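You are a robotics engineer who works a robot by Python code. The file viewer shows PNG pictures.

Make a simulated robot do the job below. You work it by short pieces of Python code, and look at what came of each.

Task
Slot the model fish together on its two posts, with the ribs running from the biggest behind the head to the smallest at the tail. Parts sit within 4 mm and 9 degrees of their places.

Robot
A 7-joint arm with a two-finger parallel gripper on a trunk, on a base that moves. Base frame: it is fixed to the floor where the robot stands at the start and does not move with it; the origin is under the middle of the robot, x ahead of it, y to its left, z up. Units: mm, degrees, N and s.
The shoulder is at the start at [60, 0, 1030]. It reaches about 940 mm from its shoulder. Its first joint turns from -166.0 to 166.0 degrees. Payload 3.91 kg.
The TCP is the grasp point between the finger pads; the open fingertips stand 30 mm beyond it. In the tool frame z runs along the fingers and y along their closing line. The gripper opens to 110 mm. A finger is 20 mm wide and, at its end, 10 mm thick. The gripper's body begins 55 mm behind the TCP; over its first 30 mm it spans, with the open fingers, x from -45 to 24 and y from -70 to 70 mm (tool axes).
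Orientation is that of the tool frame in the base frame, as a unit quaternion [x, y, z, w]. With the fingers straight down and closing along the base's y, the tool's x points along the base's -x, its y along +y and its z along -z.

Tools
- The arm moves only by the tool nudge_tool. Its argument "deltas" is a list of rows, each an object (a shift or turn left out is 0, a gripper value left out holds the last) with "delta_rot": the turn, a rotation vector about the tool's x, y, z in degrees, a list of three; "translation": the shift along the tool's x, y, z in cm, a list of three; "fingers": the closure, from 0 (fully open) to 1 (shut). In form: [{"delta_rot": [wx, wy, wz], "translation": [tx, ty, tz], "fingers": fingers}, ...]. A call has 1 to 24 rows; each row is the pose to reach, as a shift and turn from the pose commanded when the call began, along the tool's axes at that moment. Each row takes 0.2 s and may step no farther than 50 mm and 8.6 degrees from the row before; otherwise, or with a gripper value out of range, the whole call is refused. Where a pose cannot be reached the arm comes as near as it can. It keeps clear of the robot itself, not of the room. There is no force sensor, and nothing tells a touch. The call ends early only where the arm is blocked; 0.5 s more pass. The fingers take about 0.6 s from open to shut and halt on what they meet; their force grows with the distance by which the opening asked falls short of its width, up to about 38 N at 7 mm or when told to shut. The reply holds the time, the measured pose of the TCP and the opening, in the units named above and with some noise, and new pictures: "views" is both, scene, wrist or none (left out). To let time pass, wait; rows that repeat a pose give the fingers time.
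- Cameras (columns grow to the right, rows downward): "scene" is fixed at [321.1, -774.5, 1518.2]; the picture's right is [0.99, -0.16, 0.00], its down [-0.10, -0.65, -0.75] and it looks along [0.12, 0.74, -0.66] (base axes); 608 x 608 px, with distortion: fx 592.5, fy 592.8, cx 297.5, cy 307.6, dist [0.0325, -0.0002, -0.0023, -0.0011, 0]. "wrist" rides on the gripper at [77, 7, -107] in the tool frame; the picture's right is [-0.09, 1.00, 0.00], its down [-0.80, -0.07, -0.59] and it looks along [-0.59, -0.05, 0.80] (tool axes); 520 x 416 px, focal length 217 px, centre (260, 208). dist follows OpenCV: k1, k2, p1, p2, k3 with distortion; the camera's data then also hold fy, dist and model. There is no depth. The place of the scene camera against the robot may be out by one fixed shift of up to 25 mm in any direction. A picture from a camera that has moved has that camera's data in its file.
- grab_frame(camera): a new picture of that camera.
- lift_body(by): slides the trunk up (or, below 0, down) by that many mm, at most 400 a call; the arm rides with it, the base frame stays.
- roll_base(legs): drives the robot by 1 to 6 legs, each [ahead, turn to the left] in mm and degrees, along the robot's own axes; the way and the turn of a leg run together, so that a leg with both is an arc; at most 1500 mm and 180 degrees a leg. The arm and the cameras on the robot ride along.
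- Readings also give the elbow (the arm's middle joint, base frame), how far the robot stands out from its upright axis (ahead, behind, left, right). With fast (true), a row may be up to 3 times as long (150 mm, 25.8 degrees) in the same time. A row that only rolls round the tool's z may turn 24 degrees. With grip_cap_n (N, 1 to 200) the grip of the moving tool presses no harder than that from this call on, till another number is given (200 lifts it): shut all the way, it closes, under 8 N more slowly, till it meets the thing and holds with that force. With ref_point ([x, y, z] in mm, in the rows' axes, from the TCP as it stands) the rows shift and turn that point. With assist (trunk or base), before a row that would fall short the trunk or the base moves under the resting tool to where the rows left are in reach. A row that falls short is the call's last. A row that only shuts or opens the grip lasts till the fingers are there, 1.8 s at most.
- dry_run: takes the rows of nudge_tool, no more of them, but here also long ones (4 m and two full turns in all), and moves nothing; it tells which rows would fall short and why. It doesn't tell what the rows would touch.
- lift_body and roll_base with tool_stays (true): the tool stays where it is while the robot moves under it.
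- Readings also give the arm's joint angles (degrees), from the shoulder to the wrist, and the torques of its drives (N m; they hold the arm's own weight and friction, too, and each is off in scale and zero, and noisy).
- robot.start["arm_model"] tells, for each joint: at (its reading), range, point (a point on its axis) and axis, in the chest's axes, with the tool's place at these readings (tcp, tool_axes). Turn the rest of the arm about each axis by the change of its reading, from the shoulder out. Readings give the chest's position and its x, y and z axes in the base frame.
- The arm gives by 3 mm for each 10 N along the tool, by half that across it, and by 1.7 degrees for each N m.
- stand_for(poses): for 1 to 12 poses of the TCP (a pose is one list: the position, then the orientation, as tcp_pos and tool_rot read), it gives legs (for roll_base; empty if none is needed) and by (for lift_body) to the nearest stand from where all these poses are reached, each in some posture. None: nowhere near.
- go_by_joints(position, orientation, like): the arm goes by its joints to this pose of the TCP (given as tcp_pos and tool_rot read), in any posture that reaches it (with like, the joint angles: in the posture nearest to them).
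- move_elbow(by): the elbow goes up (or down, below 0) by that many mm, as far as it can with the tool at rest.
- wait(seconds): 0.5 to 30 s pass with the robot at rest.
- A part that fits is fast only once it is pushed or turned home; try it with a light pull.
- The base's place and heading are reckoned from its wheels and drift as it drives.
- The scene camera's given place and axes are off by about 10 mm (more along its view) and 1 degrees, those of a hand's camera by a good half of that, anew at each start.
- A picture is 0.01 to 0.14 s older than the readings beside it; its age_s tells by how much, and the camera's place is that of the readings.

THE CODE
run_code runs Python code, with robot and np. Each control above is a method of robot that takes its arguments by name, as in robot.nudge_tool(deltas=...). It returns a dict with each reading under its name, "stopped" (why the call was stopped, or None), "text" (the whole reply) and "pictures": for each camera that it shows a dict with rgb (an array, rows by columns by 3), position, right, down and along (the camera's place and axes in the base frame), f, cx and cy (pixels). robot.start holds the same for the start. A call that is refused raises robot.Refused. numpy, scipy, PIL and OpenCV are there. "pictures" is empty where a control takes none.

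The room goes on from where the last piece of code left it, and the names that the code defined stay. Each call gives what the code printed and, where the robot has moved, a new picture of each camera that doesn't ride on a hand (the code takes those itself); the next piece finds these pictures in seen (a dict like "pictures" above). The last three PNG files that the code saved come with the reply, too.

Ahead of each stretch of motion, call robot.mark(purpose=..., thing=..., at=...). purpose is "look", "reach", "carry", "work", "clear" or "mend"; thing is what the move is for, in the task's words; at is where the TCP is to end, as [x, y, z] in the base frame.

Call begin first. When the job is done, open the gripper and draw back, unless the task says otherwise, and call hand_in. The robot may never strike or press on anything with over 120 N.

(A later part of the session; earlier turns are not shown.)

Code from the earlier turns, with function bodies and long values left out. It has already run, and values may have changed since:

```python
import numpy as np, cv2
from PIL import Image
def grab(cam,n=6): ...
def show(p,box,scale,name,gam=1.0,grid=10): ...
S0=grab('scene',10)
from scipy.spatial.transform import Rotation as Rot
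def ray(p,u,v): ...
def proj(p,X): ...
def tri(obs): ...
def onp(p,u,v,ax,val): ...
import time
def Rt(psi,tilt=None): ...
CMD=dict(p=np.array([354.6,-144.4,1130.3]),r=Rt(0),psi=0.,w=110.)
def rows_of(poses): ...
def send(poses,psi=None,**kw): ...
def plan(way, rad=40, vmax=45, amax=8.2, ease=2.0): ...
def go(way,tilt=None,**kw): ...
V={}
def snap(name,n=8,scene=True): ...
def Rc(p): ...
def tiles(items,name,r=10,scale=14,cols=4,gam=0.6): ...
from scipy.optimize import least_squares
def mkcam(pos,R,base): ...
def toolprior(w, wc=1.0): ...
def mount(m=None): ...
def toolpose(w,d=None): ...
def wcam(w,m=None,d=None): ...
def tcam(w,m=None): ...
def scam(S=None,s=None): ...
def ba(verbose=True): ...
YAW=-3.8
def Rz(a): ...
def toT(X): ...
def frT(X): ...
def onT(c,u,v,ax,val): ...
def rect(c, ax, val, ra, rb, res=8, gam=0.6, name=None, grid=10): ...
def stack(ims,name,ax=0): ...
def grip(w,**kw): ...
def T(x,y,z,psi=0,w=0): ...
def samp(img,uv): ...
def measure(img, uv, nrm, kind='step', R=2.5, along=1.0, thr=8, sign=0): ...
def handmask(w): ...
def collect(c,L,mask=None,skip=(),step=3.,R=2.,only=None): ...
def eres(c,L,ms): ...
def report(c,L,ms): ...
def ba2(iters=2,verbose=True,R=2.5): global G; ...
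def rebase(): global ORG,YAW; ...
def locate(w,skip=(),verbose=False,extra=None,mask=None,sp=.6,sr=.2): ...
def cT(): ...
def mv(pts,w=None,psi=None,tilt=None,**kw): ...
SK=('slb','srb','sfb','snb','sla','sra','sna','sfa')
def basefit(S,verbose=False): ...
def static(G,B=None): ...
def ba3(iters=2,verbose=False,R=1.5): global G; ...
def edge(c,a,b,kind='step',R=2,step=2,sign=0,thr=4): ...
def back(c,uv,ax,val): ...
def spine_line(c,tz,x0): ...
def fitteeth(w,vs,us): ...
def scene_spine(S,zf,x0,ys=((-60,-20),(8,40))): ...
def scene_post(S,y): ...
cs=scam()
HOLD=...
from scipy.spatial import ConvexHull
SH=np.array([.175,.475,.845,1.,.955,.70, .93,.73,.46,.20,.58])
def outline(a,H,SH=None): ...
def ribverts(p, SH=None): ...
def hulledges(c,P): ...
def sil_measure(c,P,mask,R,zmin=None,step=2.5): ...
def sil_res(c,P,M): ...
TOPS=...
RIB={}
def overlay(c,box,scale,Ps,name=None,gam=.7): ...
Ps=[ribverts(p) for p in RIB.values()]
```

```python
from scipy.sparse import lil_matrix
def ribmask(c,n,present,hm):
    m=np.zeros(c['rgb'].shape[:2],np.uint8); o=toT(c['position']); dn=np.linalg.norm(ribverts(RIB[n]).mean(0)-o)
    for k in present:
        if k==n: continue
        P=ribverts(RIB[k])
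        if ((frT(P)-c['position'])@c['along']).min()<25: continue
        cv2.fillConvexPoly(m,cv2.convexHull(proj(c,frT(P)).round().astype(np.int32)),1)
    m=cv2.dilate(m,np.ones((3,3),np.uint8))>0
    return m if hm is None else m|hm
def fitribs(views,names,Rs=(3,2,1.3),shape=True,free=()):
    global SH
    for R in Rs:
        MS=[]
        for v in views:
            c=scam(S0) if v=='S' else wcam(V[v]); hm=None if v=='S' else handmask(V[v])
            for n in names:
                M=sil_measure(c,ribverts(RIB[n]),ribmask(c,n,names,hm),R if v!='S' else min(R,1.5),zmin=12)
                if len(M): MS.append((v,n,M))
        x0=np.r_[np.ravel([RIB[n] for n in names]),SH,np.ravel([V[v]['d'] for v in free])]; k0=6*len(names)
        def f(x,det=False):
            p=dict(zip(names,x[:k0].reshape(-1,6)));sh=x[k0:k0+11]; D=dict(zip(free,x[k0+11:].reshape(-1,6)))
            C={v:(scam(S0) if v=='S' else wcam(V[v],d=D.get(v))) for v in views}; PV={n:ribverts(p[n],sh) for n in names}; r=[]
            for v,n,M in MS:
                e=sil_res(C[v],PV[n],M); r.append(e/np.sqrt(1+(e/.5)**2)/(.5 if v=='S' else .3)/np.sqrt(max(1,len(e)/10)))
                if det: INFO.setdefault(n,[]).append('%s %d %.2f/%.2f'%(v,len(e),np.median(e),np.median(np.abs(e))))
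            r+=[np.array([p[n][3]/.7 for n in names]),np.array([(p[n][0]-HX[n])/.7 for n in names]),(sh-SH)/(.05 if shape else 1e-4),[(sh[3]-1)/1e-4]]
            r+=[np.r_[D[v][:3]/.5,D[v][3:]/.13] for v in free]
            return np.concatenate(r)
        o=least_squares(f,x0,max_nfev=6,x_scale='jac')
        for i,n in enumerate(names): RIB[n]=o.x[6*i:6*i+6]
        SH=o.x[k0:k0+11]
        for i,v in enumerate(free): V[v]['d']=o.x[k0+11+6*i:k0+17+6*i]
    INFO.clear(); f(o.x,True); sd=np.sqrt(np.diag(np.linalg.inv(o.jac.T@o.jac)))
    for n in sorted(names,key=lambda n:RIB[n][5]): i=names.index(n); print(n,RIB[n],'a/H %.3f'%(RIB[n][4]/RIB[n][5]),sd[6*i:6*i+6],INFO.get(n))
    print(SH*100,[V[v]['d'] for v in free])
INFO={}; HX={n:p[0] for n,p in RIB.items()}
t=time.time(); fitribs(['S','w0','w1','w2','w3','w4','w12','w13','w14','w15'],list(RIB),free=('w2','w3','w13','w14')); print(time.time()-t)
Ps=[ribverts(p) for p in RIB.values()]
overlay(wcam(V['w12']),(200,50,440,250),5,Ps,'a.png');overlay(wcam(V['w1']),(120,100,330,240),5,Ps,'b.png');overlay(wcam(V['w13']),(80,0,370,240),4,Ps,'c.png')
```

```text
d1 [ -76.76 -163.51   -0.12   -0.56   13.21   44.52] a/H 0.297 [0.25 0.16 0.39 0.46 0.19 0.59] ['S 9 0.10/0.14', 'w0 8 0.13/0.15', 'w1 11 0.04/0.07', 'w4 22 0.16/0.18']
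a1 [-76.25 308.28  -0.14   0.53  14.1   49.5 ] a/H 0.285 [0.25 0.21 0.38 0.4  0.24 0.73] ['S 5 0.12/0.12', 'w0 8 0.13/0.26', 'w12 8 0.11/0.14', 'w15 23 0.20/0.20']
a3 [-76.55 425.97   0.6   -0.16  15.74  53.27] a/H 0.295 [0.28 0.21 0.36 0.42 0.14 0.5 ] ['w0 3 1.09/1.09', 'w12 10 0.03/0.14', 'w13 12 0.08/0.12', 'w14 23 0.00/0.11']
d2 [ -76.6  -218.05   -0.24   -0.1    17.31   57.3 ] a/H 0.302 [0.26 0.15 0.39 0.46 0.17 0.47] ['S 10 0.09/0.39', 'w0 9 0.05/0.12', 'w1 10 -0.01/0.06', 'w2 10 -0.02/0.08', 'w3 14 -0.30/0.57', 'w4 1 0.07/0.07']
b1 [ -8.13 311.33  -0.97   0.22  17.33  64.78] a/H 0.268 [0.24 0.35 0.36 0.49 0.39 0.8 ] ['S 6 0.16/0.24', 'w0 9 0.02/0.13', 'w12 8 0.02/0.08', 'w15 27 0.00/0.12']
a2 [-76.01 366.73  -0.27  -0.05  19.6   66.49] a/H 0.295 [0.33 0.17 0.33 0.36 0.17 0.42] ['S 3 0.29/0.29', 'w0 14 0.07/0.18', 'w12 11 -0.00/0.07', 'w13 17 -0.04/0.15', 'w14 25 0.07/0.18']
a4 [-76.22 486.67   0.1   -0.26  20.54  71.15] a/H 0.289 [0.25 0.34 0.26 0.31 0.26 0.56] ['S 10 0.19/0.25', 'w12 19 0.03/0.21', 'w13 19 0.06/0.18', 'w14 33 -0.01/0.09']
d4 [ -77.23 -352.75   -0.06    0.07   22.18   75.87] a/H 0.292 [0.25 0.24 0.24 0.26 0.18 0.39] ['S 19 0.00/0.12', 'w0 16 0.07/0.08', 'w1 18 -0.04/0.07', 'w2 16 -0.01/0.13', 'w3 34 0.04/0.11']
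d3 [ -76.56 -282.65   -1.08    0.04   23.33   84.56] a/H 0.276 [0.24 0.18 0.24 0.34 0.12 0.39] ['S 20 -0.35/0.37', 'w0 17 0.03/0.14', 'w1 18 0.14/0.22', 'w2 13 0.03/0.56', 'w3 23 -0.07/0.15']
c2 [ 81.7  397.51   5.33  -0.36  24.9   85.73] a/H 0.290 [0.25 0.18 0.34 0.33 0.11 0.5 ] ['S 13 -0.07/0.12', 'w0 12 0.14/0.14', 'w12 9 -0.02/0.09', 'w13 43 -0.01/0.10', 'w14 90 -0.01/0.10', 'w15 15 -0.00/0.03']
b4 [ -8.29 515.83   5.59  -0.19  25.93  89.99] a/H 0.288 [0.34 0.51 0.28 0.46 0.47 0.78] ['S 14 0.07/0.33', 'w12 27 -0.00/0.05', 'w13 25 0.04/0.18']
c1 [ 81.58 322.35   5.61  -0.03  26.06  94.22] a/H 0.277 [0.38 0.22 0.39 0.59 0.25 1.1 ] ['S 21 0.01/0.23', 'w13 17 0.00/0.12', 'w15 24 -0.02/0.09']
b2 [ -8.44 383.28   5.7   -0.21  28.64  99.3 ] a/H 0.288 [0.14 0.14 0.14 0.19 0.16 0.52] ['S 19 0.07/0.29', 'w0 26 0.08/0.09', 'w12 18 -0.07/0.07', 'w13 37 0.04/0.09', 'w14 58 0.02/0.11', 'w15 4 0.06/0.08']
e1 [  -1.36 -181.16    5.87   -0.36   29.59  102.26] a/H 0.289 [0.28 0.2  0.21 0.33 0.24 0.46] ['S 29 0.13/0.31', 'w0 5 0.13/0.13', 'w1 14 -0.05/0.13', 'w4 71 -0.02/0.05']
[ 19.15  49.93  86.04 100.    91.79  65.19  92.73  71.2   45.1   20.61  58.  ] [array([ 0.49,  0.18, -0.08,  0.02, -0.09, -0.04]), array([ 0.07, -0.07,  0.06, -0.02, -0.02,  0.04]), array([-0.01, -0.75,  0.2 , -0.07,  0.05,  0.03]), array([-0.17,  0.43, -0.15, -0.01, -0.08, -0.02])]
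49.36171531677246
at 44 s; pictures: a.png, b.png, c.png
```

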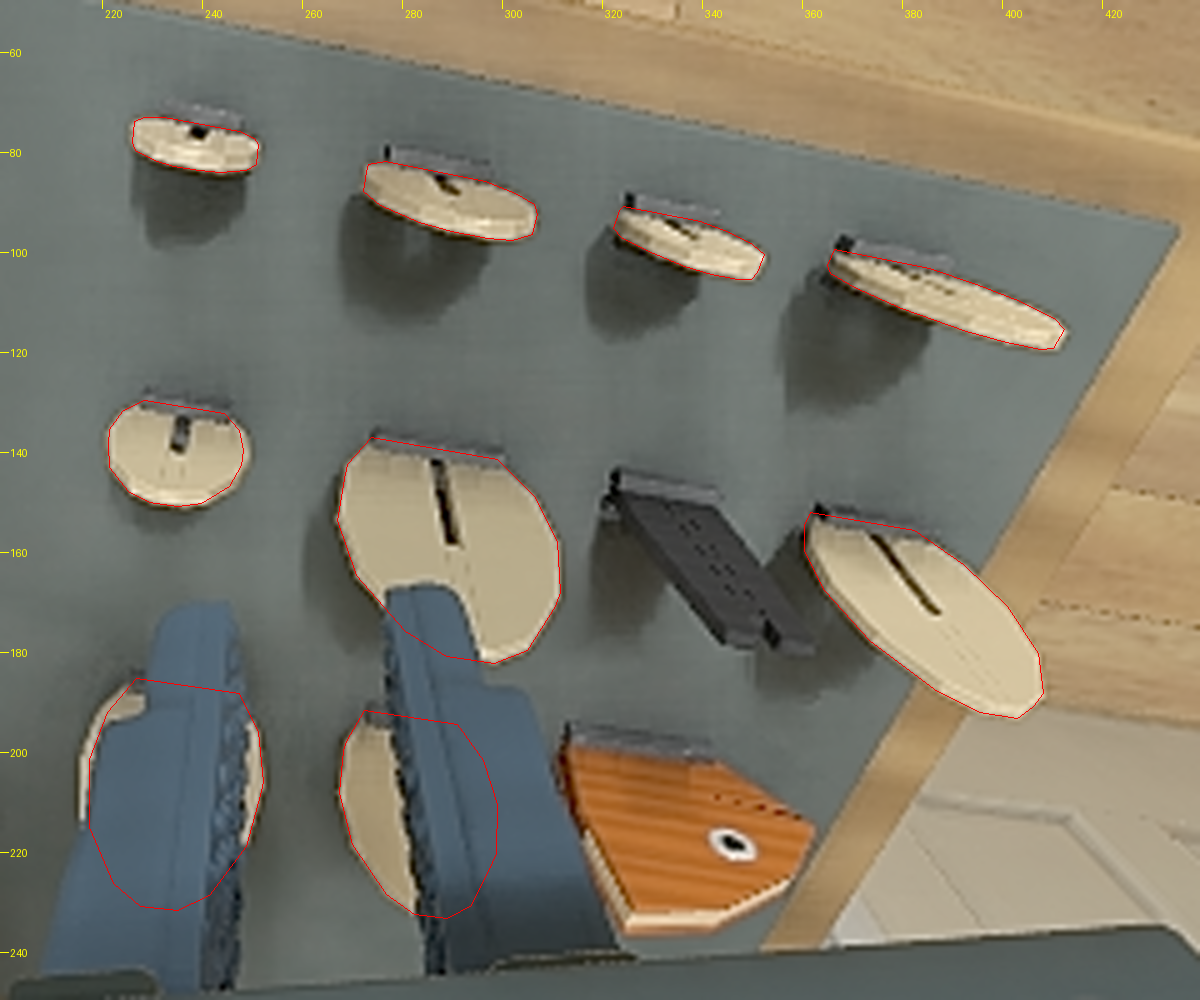

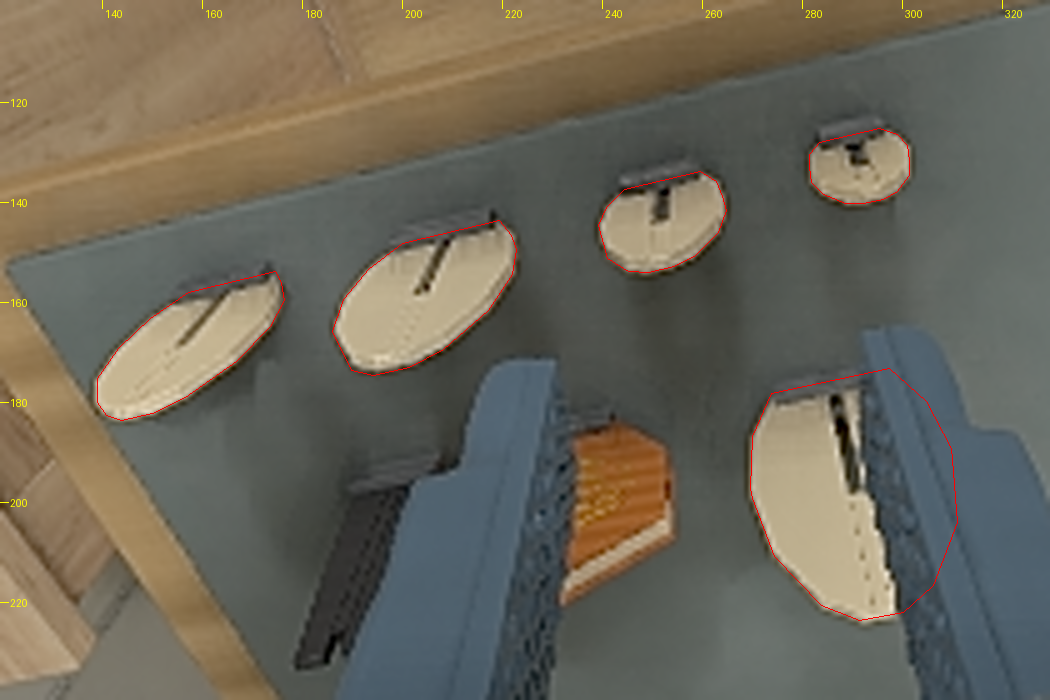

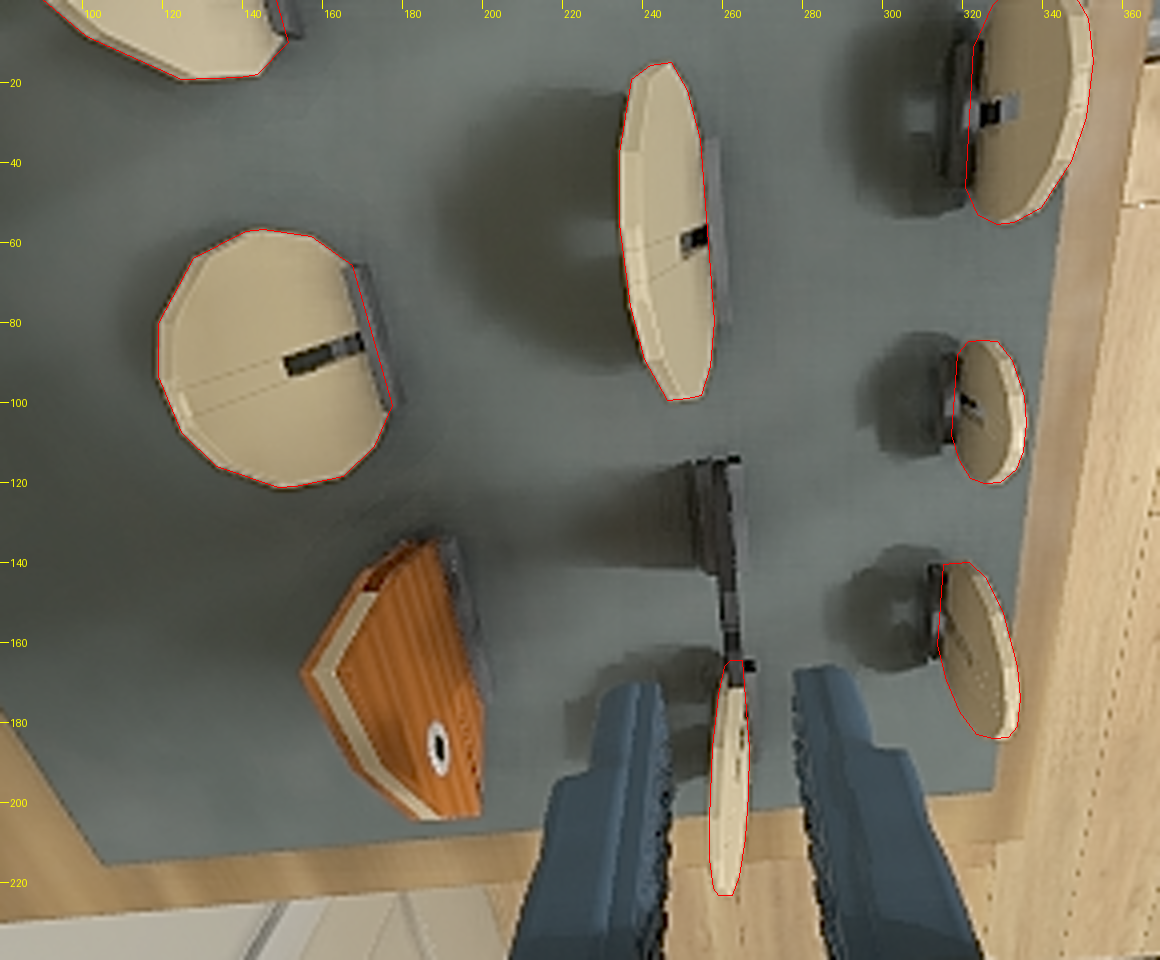

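```python
ORDER=['d1','a1','a3','d2','b1','a2','a4','d4','d3','c2','b4','c1','b2','e1']
RIB['b1'][[1,2,4,5]]=[312.4,0,18.3,62.5]; RIB['d3'][[2,4,5]]=[0,23.4,80.7]; RIB['c1'][[1,4]]=[321.3,27.2]; RIB['d2'][4]=16.9;RIB['b4'][1]=516.3
fitribs(['S','w0','w1','w2','w3','w4','w12','w13','w14','w15','w16'],list(RIB),Rs=(2,1.3),free=('w2','w3','w13','w14'))
Ps=[ribverts(p) for p in RIB.values()]
overlay(wcam(V['w15']),(380,0,520,280),4,Ps,'a.png');overlay(wcam(V['w3']),(60,0,220,240),4,Ps,'b.png');overlay(wcam(V['w12']),(200,50,440,250),5,Ps,'c.png')
```

```text
d1 [ -76.88 -163.52    0.05   -0.62   13.2    44.48] a/H 0.297 [0.23 0.16 0.37 0.43 0.19 0.58] ['S 9 0.12/0.13', 'w0 8 0.14/0.16', 'w1 11 0.04/0.08', 'w4 22 0.15/0.17']
a1 [-76.13 308.29  -0.28   0.58  14.09  49.23] a/H 0.286 [0.2  0.19 0.3  0.39 0.22 0.79] ['S 5 0.11/0.11', 'w0 9 0.10/0.27', 'w12 9 0.09/0.14', 'w15 24 0.03/0.26', 'w16 22 0.23/0.44']
a3 [-76.49 426.02   0.54  -0.2   15.71  53.14] a/H 0.296 [0.28 0.21 0.36 0.41 0.13 0.5 ] ['w0 3 1.10/1.10', 'w12 10 0.03/0.14', 'w13 12 0.07/0.11', 'w14 24 0.01/0.13']
d2 [ -76.79 -218.06   -0.17   -0.22   17.35   57.57] a/H 0.301 [0.25 0.15 0.37 0.45 0.16 0.45] ['S 11 0.05/0.29', 'w0 9 0.03/0.16', 'w1 10 0.02/0.06', 'w2 9 -0.04/0.06', 'w3 13 -0.08/0.23', 'w4 1 0.05/0.05']
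b1 [ -8.16 311.99  -0.42  -0.52  18.08  62.85] a/H 0.288 [0.17 0.18 0.22 0.29 0.2  0.37] ['S 7 0.06/0.24', 'w0 11 0.04/0.09', 'w12 11 -0.04/0.14', 'w15 40 0.04/0.10', 'w16 37 -0.01/0.12']
a2 [-76.13 366.69  -0.15   0.06  19.57  66.35] a/H 0.295 [0.31 0.17 0.31 0.36 0.18 0.42] ['S 3 0.30/0.30', 'w0 17 0.08/0.23', 'w12 11 0.01/0.08', 'w13 19 -0.02/0.18', 'w14 27 0.04/0.18']
a4 [-76.14 486.72   0.02  -0.24  20.63  70.93] a/H 0.291 [0.25 0.33 0.26 0.31 0.25 0.55] ['S 10 0.20/0.26', 'w12 20 0.05/0.17', 'w13 19 0.00/0.20', 'w14 32 0.03/0.11']
d4 [ -77.26 -352.81   -0.      0.03   22.13   75.94] a/H 0.291 [0.25 0.22 0.24 0.26 0.18 0.38] ['S 20 0.03/0.12', 'w0 17 0.06/0.06', 'w1 18 -0.01/0.06', 'w2 15 -0.01/0.10', 'w3 37 0.07/0.15']
d3 [ -76.98 -282.83   -0.1    -0.02   23.53   80.27] a/H 0.293 [0.25 0.16 0.22 0.28 0.12 0.31] ['S 22 0.04/0.08', 'w0 15 0.08/0.08', 'w1 17 -0.04/0.07', 'w2 25 0.04/0.18', 'w3 53 0.04/0.16']
c2 [ 81.79 397.49   5.2   -0.24  24.89  85.78] a/H 0.290 [0.23 0.18 0.32 0.32 0.11 0.5 ] ['S 13 -0.07/0.15', 'w0 12 0.14/0.14', 'w12 8 -0.05/0.11', 'w13 44 -0.02/0.12', 'w14 91 -0.03/0.11', 'w15 15 0.05/0.05', 'w16 6 -0.11/0.11']
b4 [ -8.28 515.91   5.63  -0.23  25.95  89.84] a/H 0.289 [0.34 0.5  0.29 0.46 0.47 0.77] ['S 15 0.14/0.23', 'w12 27 -0.02/0.04', 'w13 26 0.05/0.16']
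c1 [ 81.58 322.38   5.65   0.02  26.04  93.97] a/H 0.277 [0.33 0.21 0.34 0.58 0.23 1.07] ['S 20 -0.01/0.26', 'w13 18 0.00/0.07', 'w15 24 -0.04/0.06', 'w16 16 -0.00/0.05']
b2 [ -8.45 383.27   5.72  -0.26  28.66  99.22] a/H 0.289 [0.15 0.14 0.14 0.19 0.16 0.52] ['S 19 0.06/0.24', 'w0 26 0.08/0.10', 'w12 18 -0.09/0.09', 'w13 38 0.06/0.10', 'w14 58 0.02/0.12', 'w15 3 0.06/0.06']
e1 [  -1.41 -181.1     5.89   -0.28   29.67  102.18] a/H 0.290 [0.28 0.2  0.2  0.33 0.23 0.48] ['S 29 0.08/0.34', 'w0 5 0.18/0.18', 'w1 14 -0.05/0.14', 'w4 70 -0.02/0.04']
[ 19.7   49.69  85.9  100.    91.57  61.28  92.88  71.42  45.44  19.94  58.  ] [array([ 0.42,  0.15, -0.09,  0.02, -0.1 ,  0.02]), array([ 0.21, -0.14,  0.25, -0.05, -0.04, -0.03]), array([ 0.  , -0.78,  0.21, -0.05,  0.04,  0.02]), array([-0.15,  0.43, -0.17, -0.01, -0.1 , -0.02])]
at 44 s; pictures: a.png, b.png, c.png
```

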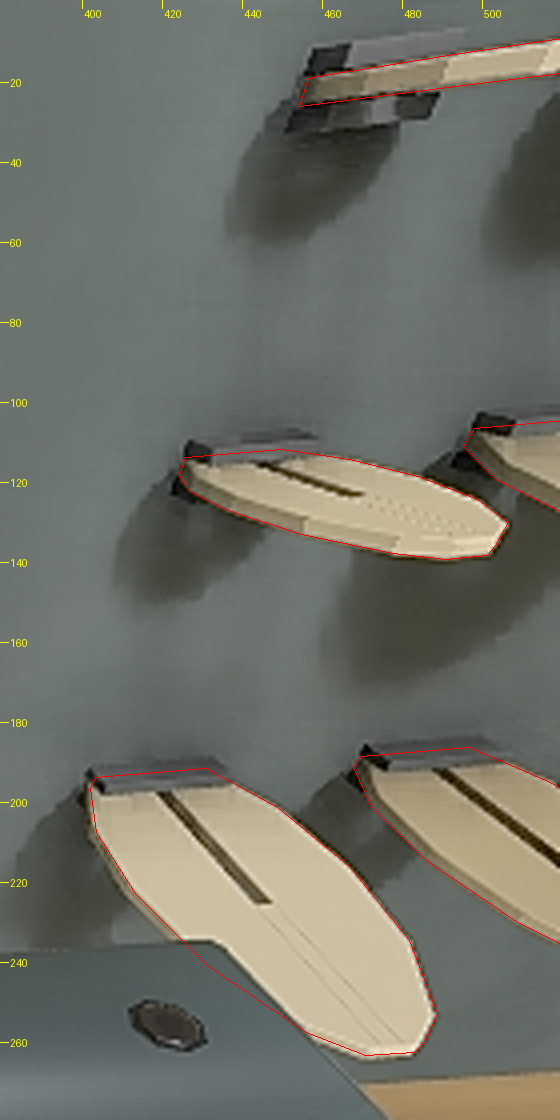

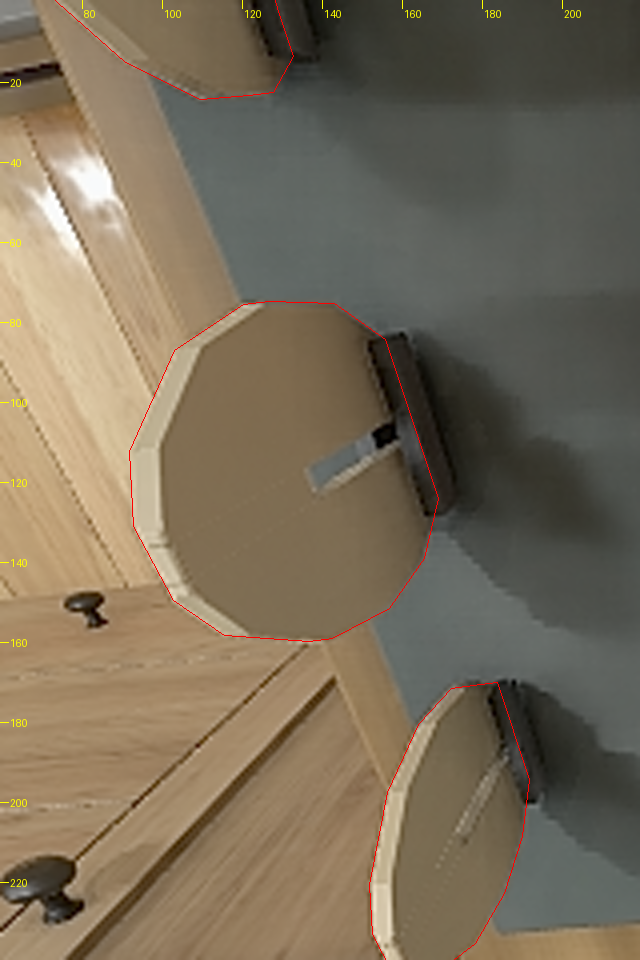

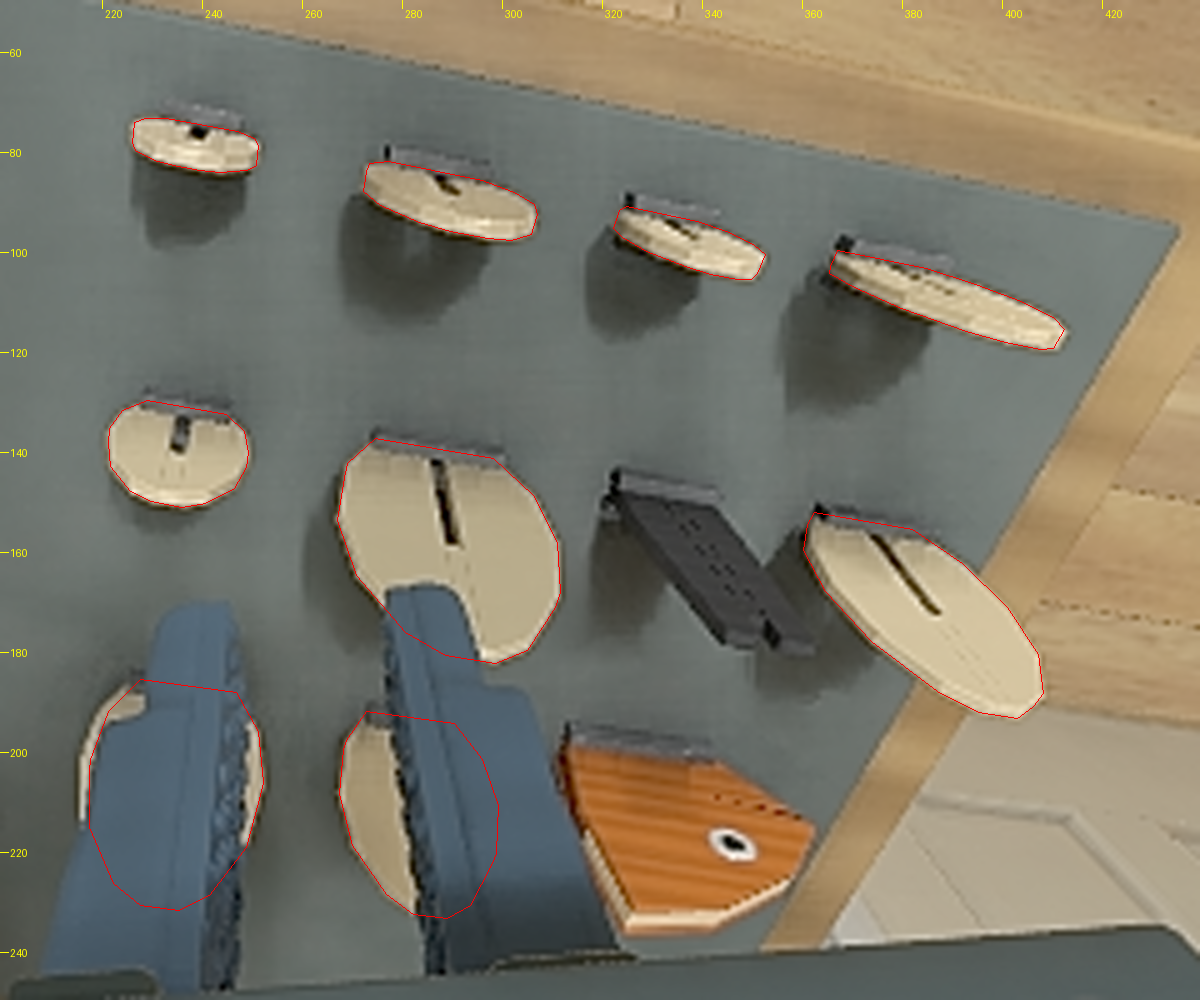

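```python
RIB['c1'][[1,4]]=[321.2,27.25]
def ribface(c,n,res=6):
    from PIL import ImageDraw
    p=RIB[n]; R=Rz(p[3])@Rot.from_euler('y',p[2],degrees=True).as_matrix(); sg=np.sign(toT(c['position'])[0]-p[0])
    A,B=np.meshgrid(np.arange(-14,14,1/res),np.arange(110,-5,-1/res)); P=np.stack([np.full(A.shape,2*sg),A,B],-1).reshape(-1,3)@R.T+[p[0],p[1],0]
    uv=proj(c,frT(P)).reshape(A.shape+(2,)).astype(np.float32); im=cv2.remap(c['rgb'].astype(np.float32),uv[...,0],uv[...,1],cv2.INTER_CUBIC)
    I=Image.fromarray(np.clip(im,0,255).astype(np.uint8));d=ImageDraw.Draw(I)
    for z in range(0,110,5): Y=(110-z)*res; d.line([0,Y,8,Y],fill=(255,0,0)); d.text((10,Y-5),str(z),fill=(255,0,0))
    d.text((60,2),n,fill=(255,0,0)); d.line([14*res,0,14*res,30],fill=(255,0,0));d.line([14*res,I.size[1]-30,14*res,I.size[1]],fill=(255,0,0))
    return I
stack([ribface(wcam(V[v]),n,7) for n,v in(('d1','w1'),('a3','w14'),('b1','w15'),('d3','w3'),('c2','w14'),('c1','w15'),('e1','w4'))],'a.png',1)
```

```text
at 44 s; pictures: a.png
```

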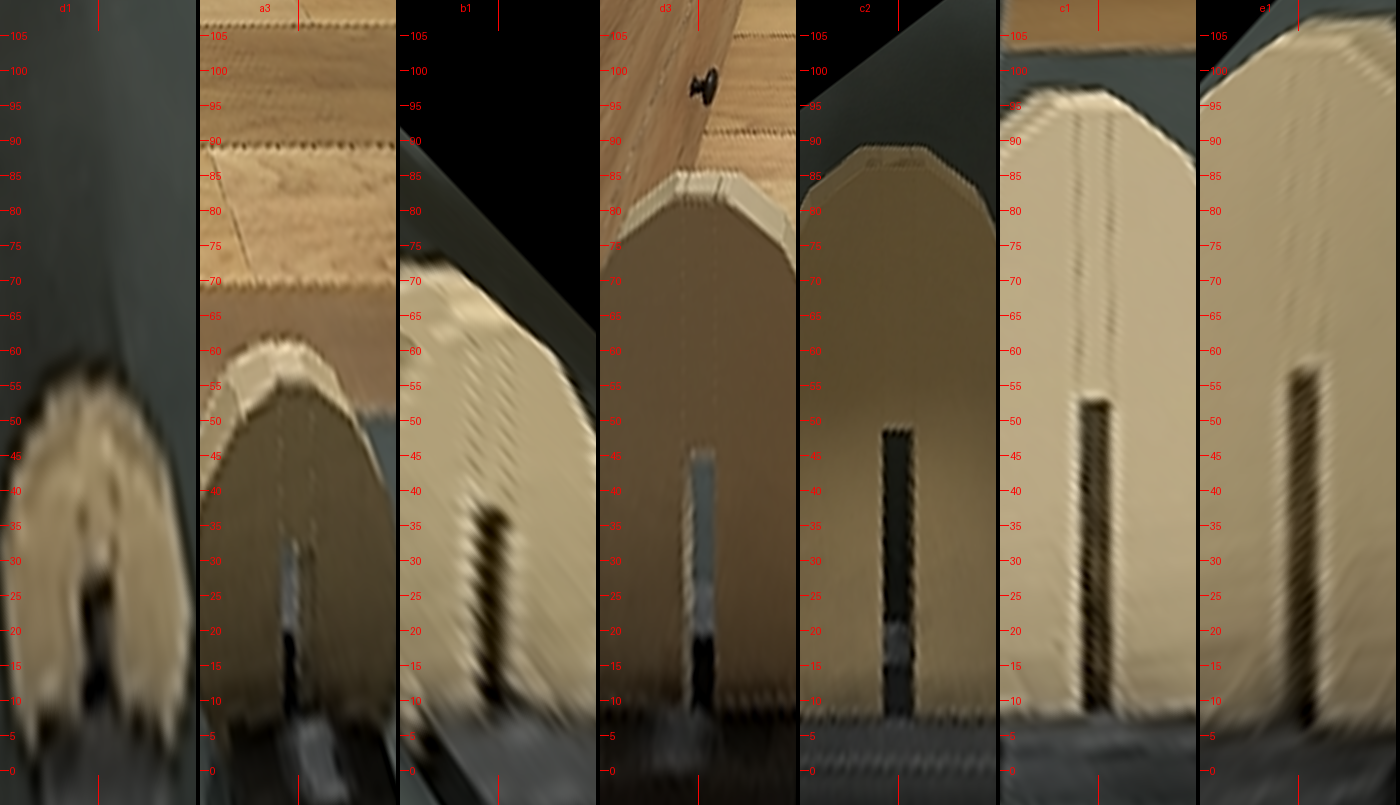

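```python
HK={n:44.4+4.5*k for k,n in enumerate(ORDER)}; AK={n:13.15+1.275*k for k,n in enumerate(ORDER)}; YK={n:-45.+18*k for k,n in enumerate(ORDER)}
GD={n:min(18.,HK[n]/2-12-1.7) for n in ORDER}
COLX=dict(a=-76.3,b=-8.1,c=82.0,d=-77.0,e=-1.0)
q=cT()
robot.mark(purpose='clear',thing='spine',at=frT([0,72,160]).tolist())
send([(frT(q+[-.3,0,3.5]),CMD['r'],0),(frT(q+[-.3,0,3.5]),CMD['r'],16)])
n='b4'; g=np.array([COLX['b'],RIB[n][1],HK[n]-GD[n]+30])
robot.mark(purpose='reach',thing='rib 11 of 14 (from the smallest)',at=frT(g).tolist())
go([T(q[0]-.3,q[1],142,-90,16),T(q[0],q[1],172,-90,18),T(g[0],g[1],172,-90,32),T(g[0],g[1],135,-90,32),T(*g,-90,32)],rad=[2,28,35,2])
w=snap('b4_pre',4)
show(w,(130,20,390,260),4,'a.png',.7,grid=20)
show(w['S'],(310,215,400,380),6,'b.png',.6,grid=10)
```

```text
t 44.8 cmd [511.86 -54.93 959.25] err [-0.76  0.23  0.45] drot [ 0.07 -0.25 -0.1 ] grip 16.5 stopped None
t 48.3 cmd [531.76 390.15 937.13] err [-0.26  1.65 -0.73] drot [-0.   -0.16 -0.04] grip 31.4 stopped None
at 48 s; pictures: scene, a.png, b.png
```

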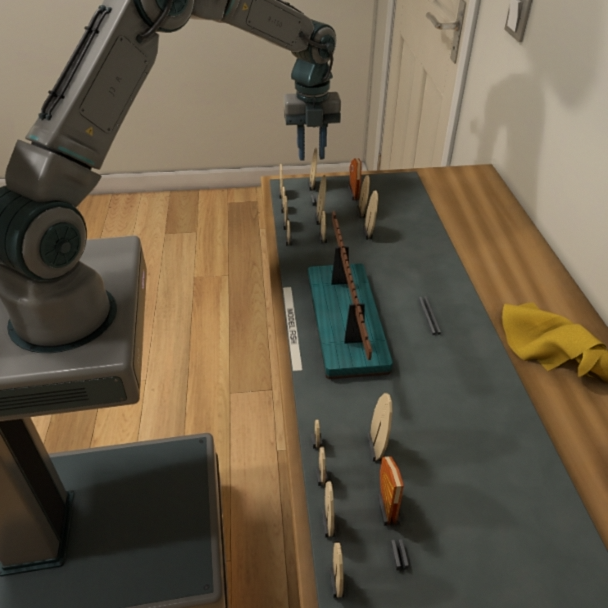

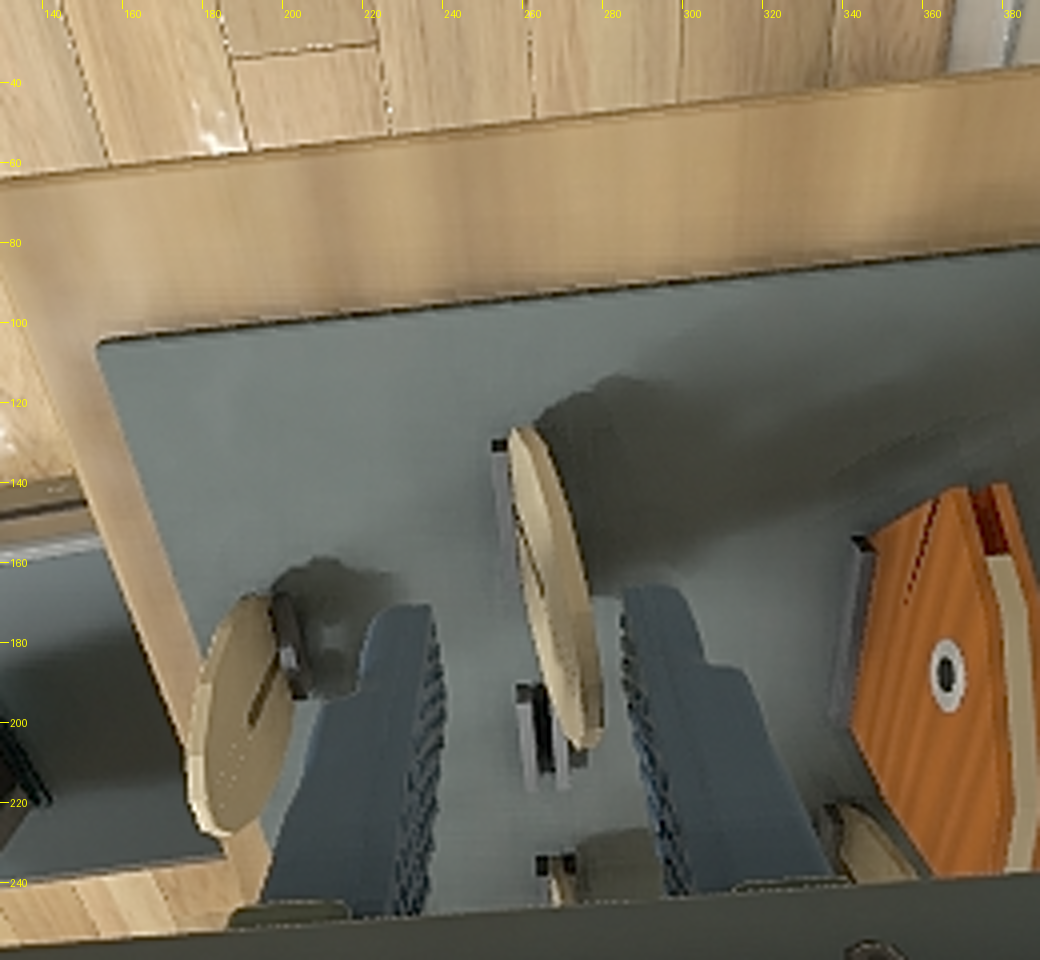

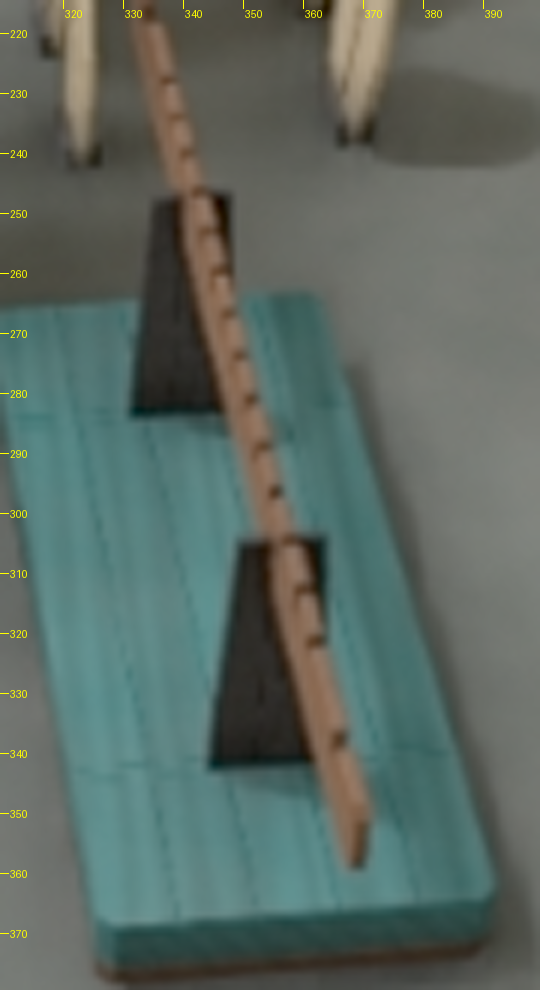

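```python
grip(0)
w=snap('b4_grip',4,scene=False)
def carry(n,psi0,zc=128,xh=-.3,dy=.4,hov=112):
    q=cT(); L=HK[n]-GD[n]+30; y=YK[n]+dy
    robot.mark(purpose='carry',thing='rib %d of 14 (from the smallest)'%(ORDER.index(n)+1),at=frT([0,y,96.4+HK[n]/2-GD[n]+30]).tolist())
    d=np.array([xh-q[0],y-q[1]]); D=np.linalg.norm(d); m=np.array([xh,y])-d/D*min(45,D*.3)
    return go([T(q[0],q[1],L+16,psi0),T(q[0],q[1],L+zc+8,psi0),T(m[0],m[1],L+zc+8,np.sign(psi0)*5),T(xh,y,L+zc+8,0),T(xh,y,L+hov,0)],rad=[2,25,20,14])
carry('b4',-90)
w=snap('b4_h'); locate(w,SK,True)
show(w,(0,0,520,280),2.5,'a.png',0.8,grid=20)
show(w,(200,90,320,200),9,'b.png',0.6,grid=10)
show(w['S'],(310,160,380,290),8,'c.png',.7,grid=10)
```

```text
t 48.8 cmd [531.76 390.15 937.13] err [ 0.14  1.35 -0.93] drot [-0.   -0.16 -0.04] grip 2.6 stopped None
t 52.7 cmd [ 516.18    9.87 1049.13] err [-1.68  1.93  1.97] drot [-0.11  0.23 -0.38] grip 2.6 stopped None
pl-30 -0.06/0.12(63)  pl-10 0.04/0.16(59)  pl10 -0.12/0.13(47)  pl30 -0.05/0.14(30)  far 0.03/0.23(49)  y1 -0.02/0.21(20)  y0 0.12/0.09(13)  lx0 0.02/0.18(55)  lx1 0.00/0.15(53)  ly0 -0.07/0.03(3)  ly1 0.00/0.12(3)  mxa 0.27/0.30(32)  mxb 0.14/0.23(45)  mx1 -0.04/0.26(7)
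tool [ -1.9  136.22 214.42] rot [-0.19  0.25 -0.29] minus cmd [-1.6   0.82  1.02] d [-0.68 -0.11  0.2  -0.17  0.11 -0.05]
at 53 s; pictures: scene, a.png, b.png, c.png
```

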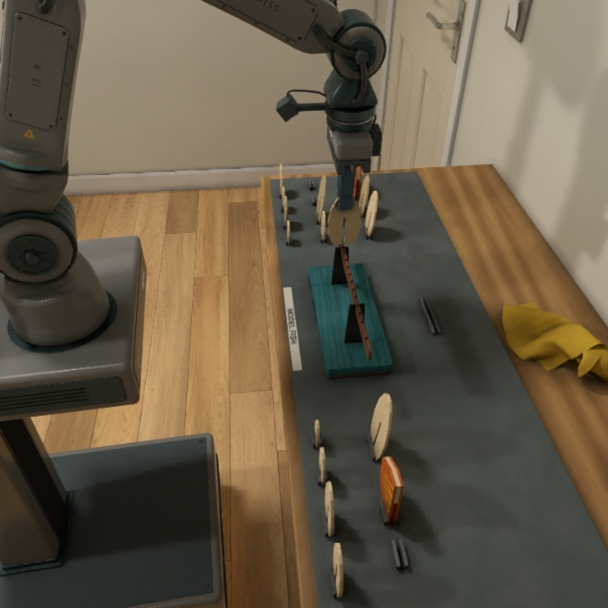

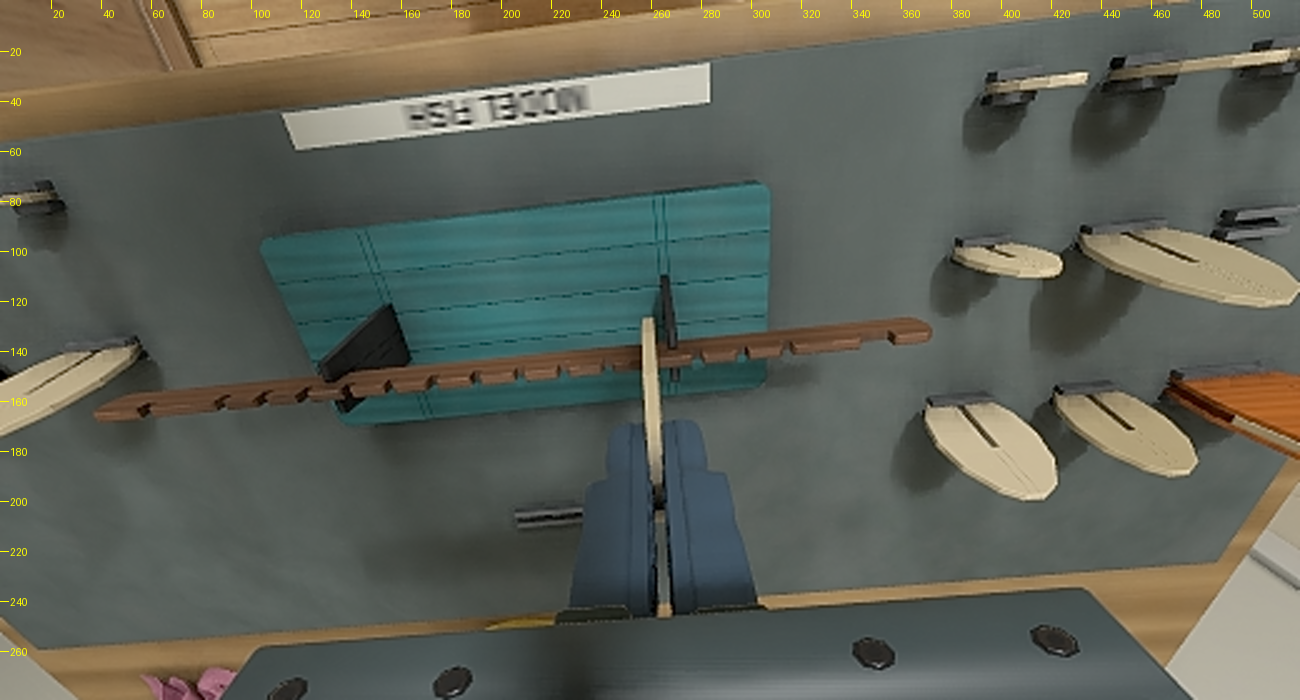

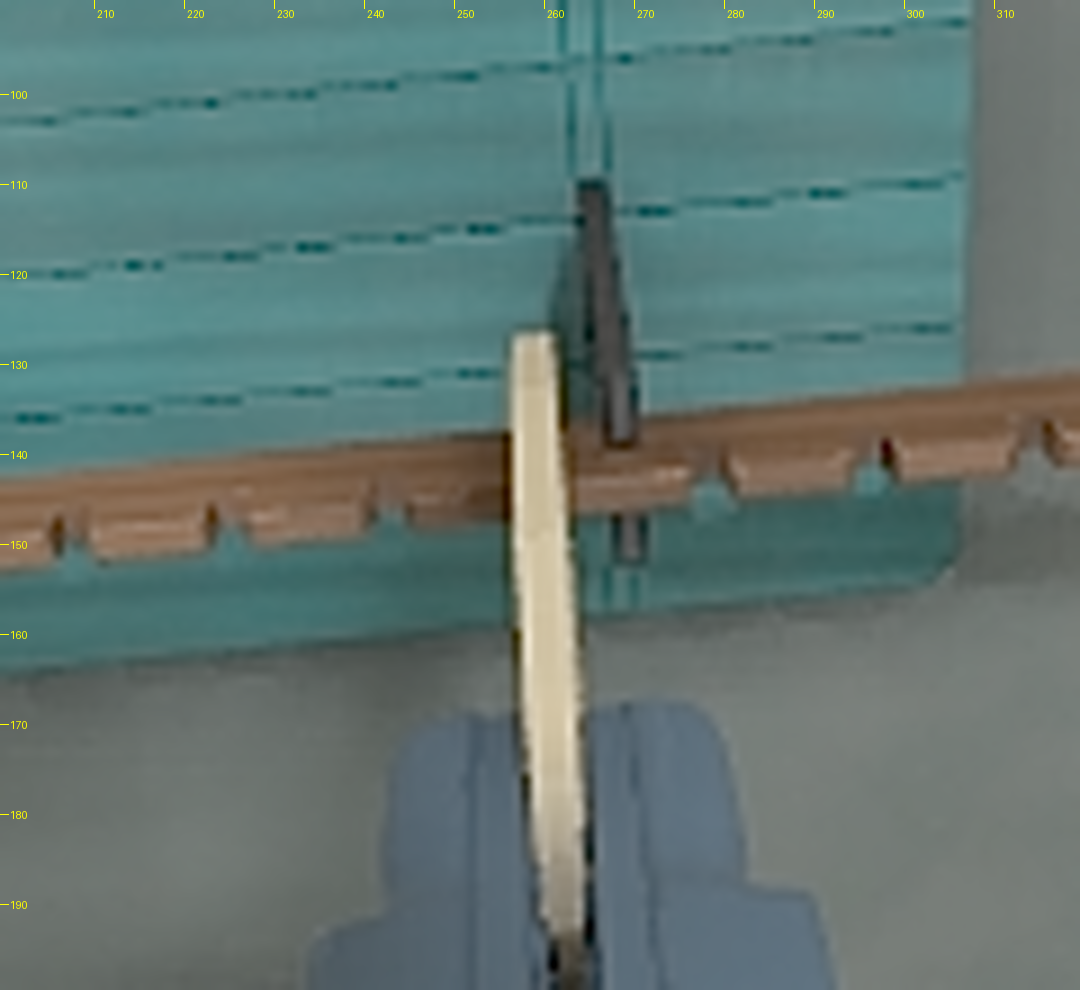

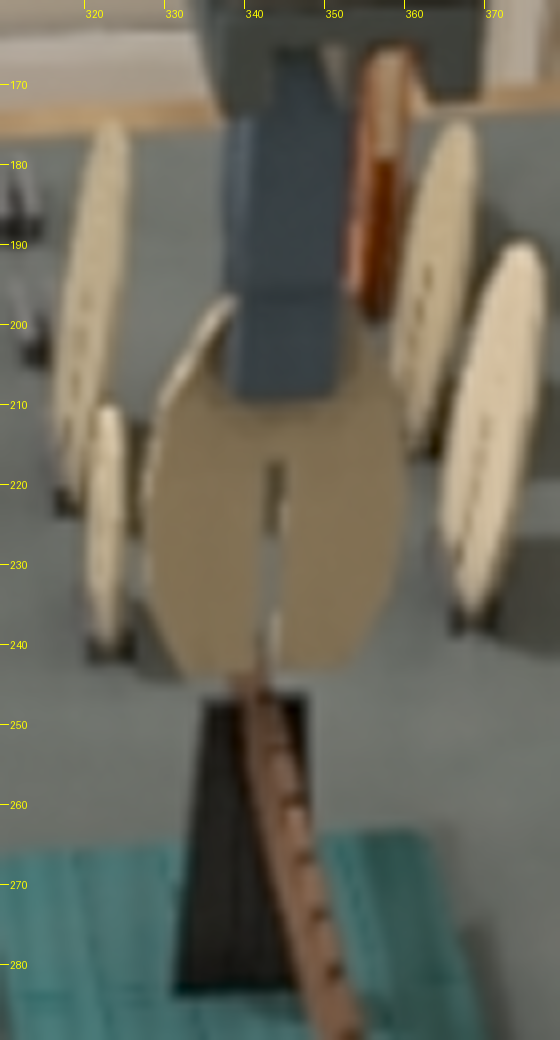

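```python
from PIL import ImageDraw
ZS=108.4
def heldverts(n,p,Rtool=None):
    # p: x,y,z of the middle of the foot, roll about y (top to +x), tilt about x, yaw
    o=outline(AK[n],HK[n]); P=np.r_[np.c_[o[:,0],np.full(12,-2.),o[:,1]],np.c_[o[:,0],np.full(12,2.),o[:,1]]]
    return Rot.from_euler('yxz',p[3:6],degrees=True).apply(P)+p[:3]
def polymask(c,Ps,dil=3):
    m=np.zeros(c['rgb'].shape[:2],np.uint8)
    for P in Ps:
        if ((frT(P)-c['position'])@c['along']).min()<20: continue
        cv2.fillConvexPoly(m,cv2.convexHull(proj(c,frT(P)).round().astype(np.int32)),1)
    return cv2.dilate(m,np.ones((dil,dil),np.uint8))>0
def box(x0,x1,y0,y1,z0,z1): return np.array([[x,y,z] for x in(x0,x1) for y in(y0,y1) for z in(z0,z1)],float)
PLACED=[]; SP=dict(x=-.3,y=.4,yaw=0.)
def placedverts(): return [heldverts(k,np.array([SP['x'],YK[k]+SP['y'],96.4-HK[k]/2,0,0,0])) for k in PLACED]+list(EXTRA)
EXTRA=[]
POSTS=[np.r_[box(-15,15,y-2,y+2,24,24),box(-11,11,y-2,y+2,100.5,100.5)] for y in(.4,144.4)]
def spine_fit(c,y,mask,span=70,R=1.8):
    # sideways place of the spine at y, from its lower near edge and upper far edge
    out=[]
    for nm,dx,z in(('lo',-2,ZS-20),('hi',2,ZS)):
        pts=[]
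        for yc in np.arange(-90,235,18.):
            if abs(yc-y)>span: continue
            ms=collect(c,{'e':(np.array([SP['x']+dx,yc-4+SP['y'],z]),np.array([SP['x']+dx,yc+4+SP['y'],z]),'step',0)},mask,R=R,step=1.5)
            if ms: pts+=list(back(c,ms[0][2],2,z))
        pts=np.array(pts).reshape(-1,3)
        if len(pts)<4: out.append((np.nan,0,0)); continue
        o=least_squares(lambda k:np.r_[k[0]+k[1]*(pts[:,1]-y)-pts[:,0],k[1]*30],[np.median(pts[:,0]),0],loss='cauchy',f_scale=.25)
        out.append((o.x[0]-dx,-np.degrees(o.x[1]),len(pts)))
    return out
def fit_held(n,w,verbose=True,Rs=(3,1.8,1.2)):
    cw=wcam(w);cs=scam(w['S']); p,r=toolpose(w); t=toT(p); rv=(r*Rt(YAW).inv()).as_rotvec(degrees=True); L=HK[n]-GD[n]+30
    Rr=Rot.from_rotvec(rv,degrees=True); b=t+Rr.apply([0,0,-L]); p0=np.r_[b,rv[1],rv[0],rv[2]]
    pv=placedverts(); fing=[box(t[0]-11,t[0]+11,t[1]-13,t[1]+13,t[2]-31,t[2]+60)]
    ms_=polymask(cs,fing+[P for P in pv if P[:,1].mean()<t[1]]+[box(-3,3,-100,t[1]+15,88,109)]); mw=np.zeros((416,520),bool); mw[165:]=True
    res={}
    for mode in('scene','wrist','both'):
        x=p0.copy()
        for R in Rs:
            P=heldverts(n,x); Ms=sil_measure(cs,P,ms_,min(R,2),step=1.5); Mw=sil_measure(cw,P,mw,R,step=1.2)
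            def f(x):
                P=heldverts(n,x); top=x[:3]+Rot.from_euler('yxz',x[3:6],degrees=True).apply([0,0,L])
                r=[(top-t)/[1.5,.25,1.],(x[3:]-p0[3:])/[.35,.1,.1]]
                if mode!='wrist' and len(Ms): e=sil_res(cs,P,Ms); r.append(e/np.sqrt(1+(e/.4)**2)/.3/np.sqrt(max(1,len(e)/15)))
                if mode!='scene' and len(Mw): e=sil_res(cw,P,Mw); wt=np.where(np.abs(Mw[:,6])>.7,1.5,.4); r.append(wt*e/np.sqrt(1+(e/.6)**2)/.3)
                return np.concatenate(r)
            x=least_squares(f,x).x
        res[mode]=x
        if verbose: print(mode,x,'n',len(Ms),len(Mw),'res',np.median(np.abs(sil_res(cs,heldverts(n,x),Ms))).round(2) if len(Ms) else None,np.median(np.abs(sil_res(cw,heldverts(n,x),Mw))).round(2))
    P=heldverts(n,res['both'])
    fw=spine_fit(cw,t[1],polymask(cw,pv+[P]+POSTS,5)|handmask(w)); fs=spine_fit(cs,t[1],polymask(cs,pv+[P]+fing,3),span=130)
    print('spine wrist',np.round(fw,2).tolist(),'scene',np.round(fs,2).tolist())
    u=proj(cs,frT(P)); x0,y0=(u.min(0)-[8,6]).astype(int); x1,y1=(u.max(0)+[8,22]).astype(int)
    A=overlay(cs,np.array([x0,y0,x1,y1]),9,[P],gam=.6)
    B=overlay(cw,np.array([235,105,290,185]),9,[P],gam=.6)
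    ya=int(t[1])-65; I=rect(cw,2,ZS,(ya,ya+130),(-14,10),8,.6); d=ImageDraw.Draw(I)
    for yk in YK.values():
        for s in(-2.25,2.25): X=(yk+SP['y']+s-ya)*8; d.line([X,30,X,(10-SP['x']-2)*8],fill=(255,0,0))
    O=Image.new('RGB',(1050,max(A.size[1],B.size[1])+I.size[1]+5)); O.paste(A,(0,0));O.paste(B,(550,0));O.paste(I,(0,O.size[1]-I.size[1])); O.save('fit.png')
    return res,fw,fs
res,fw,fs=fit_held('b4',V['b4_h'])
```

```text
scene [ -1.77 135.91 113.78   0.14  -0.19  -0.29] n 29 56 res 0.08 0.35
wrist [ -1.05 135.84 112.94   0.2   -0.26  -0.33] n 28 55 res 0.37 0.26
both [ -1.37 135.87 114.03   0.14  -0.26  -0.33] n 31 55 res 0.27 0.28
spine wrist [[-0.61, 0.03, 30.0], [-0.9, 0.11, 34.0]] scene [[-1.01, 0.0, 17.0], [-0.21, -0.2, 12.0]]
at 53 s; pictures: fit.png
```

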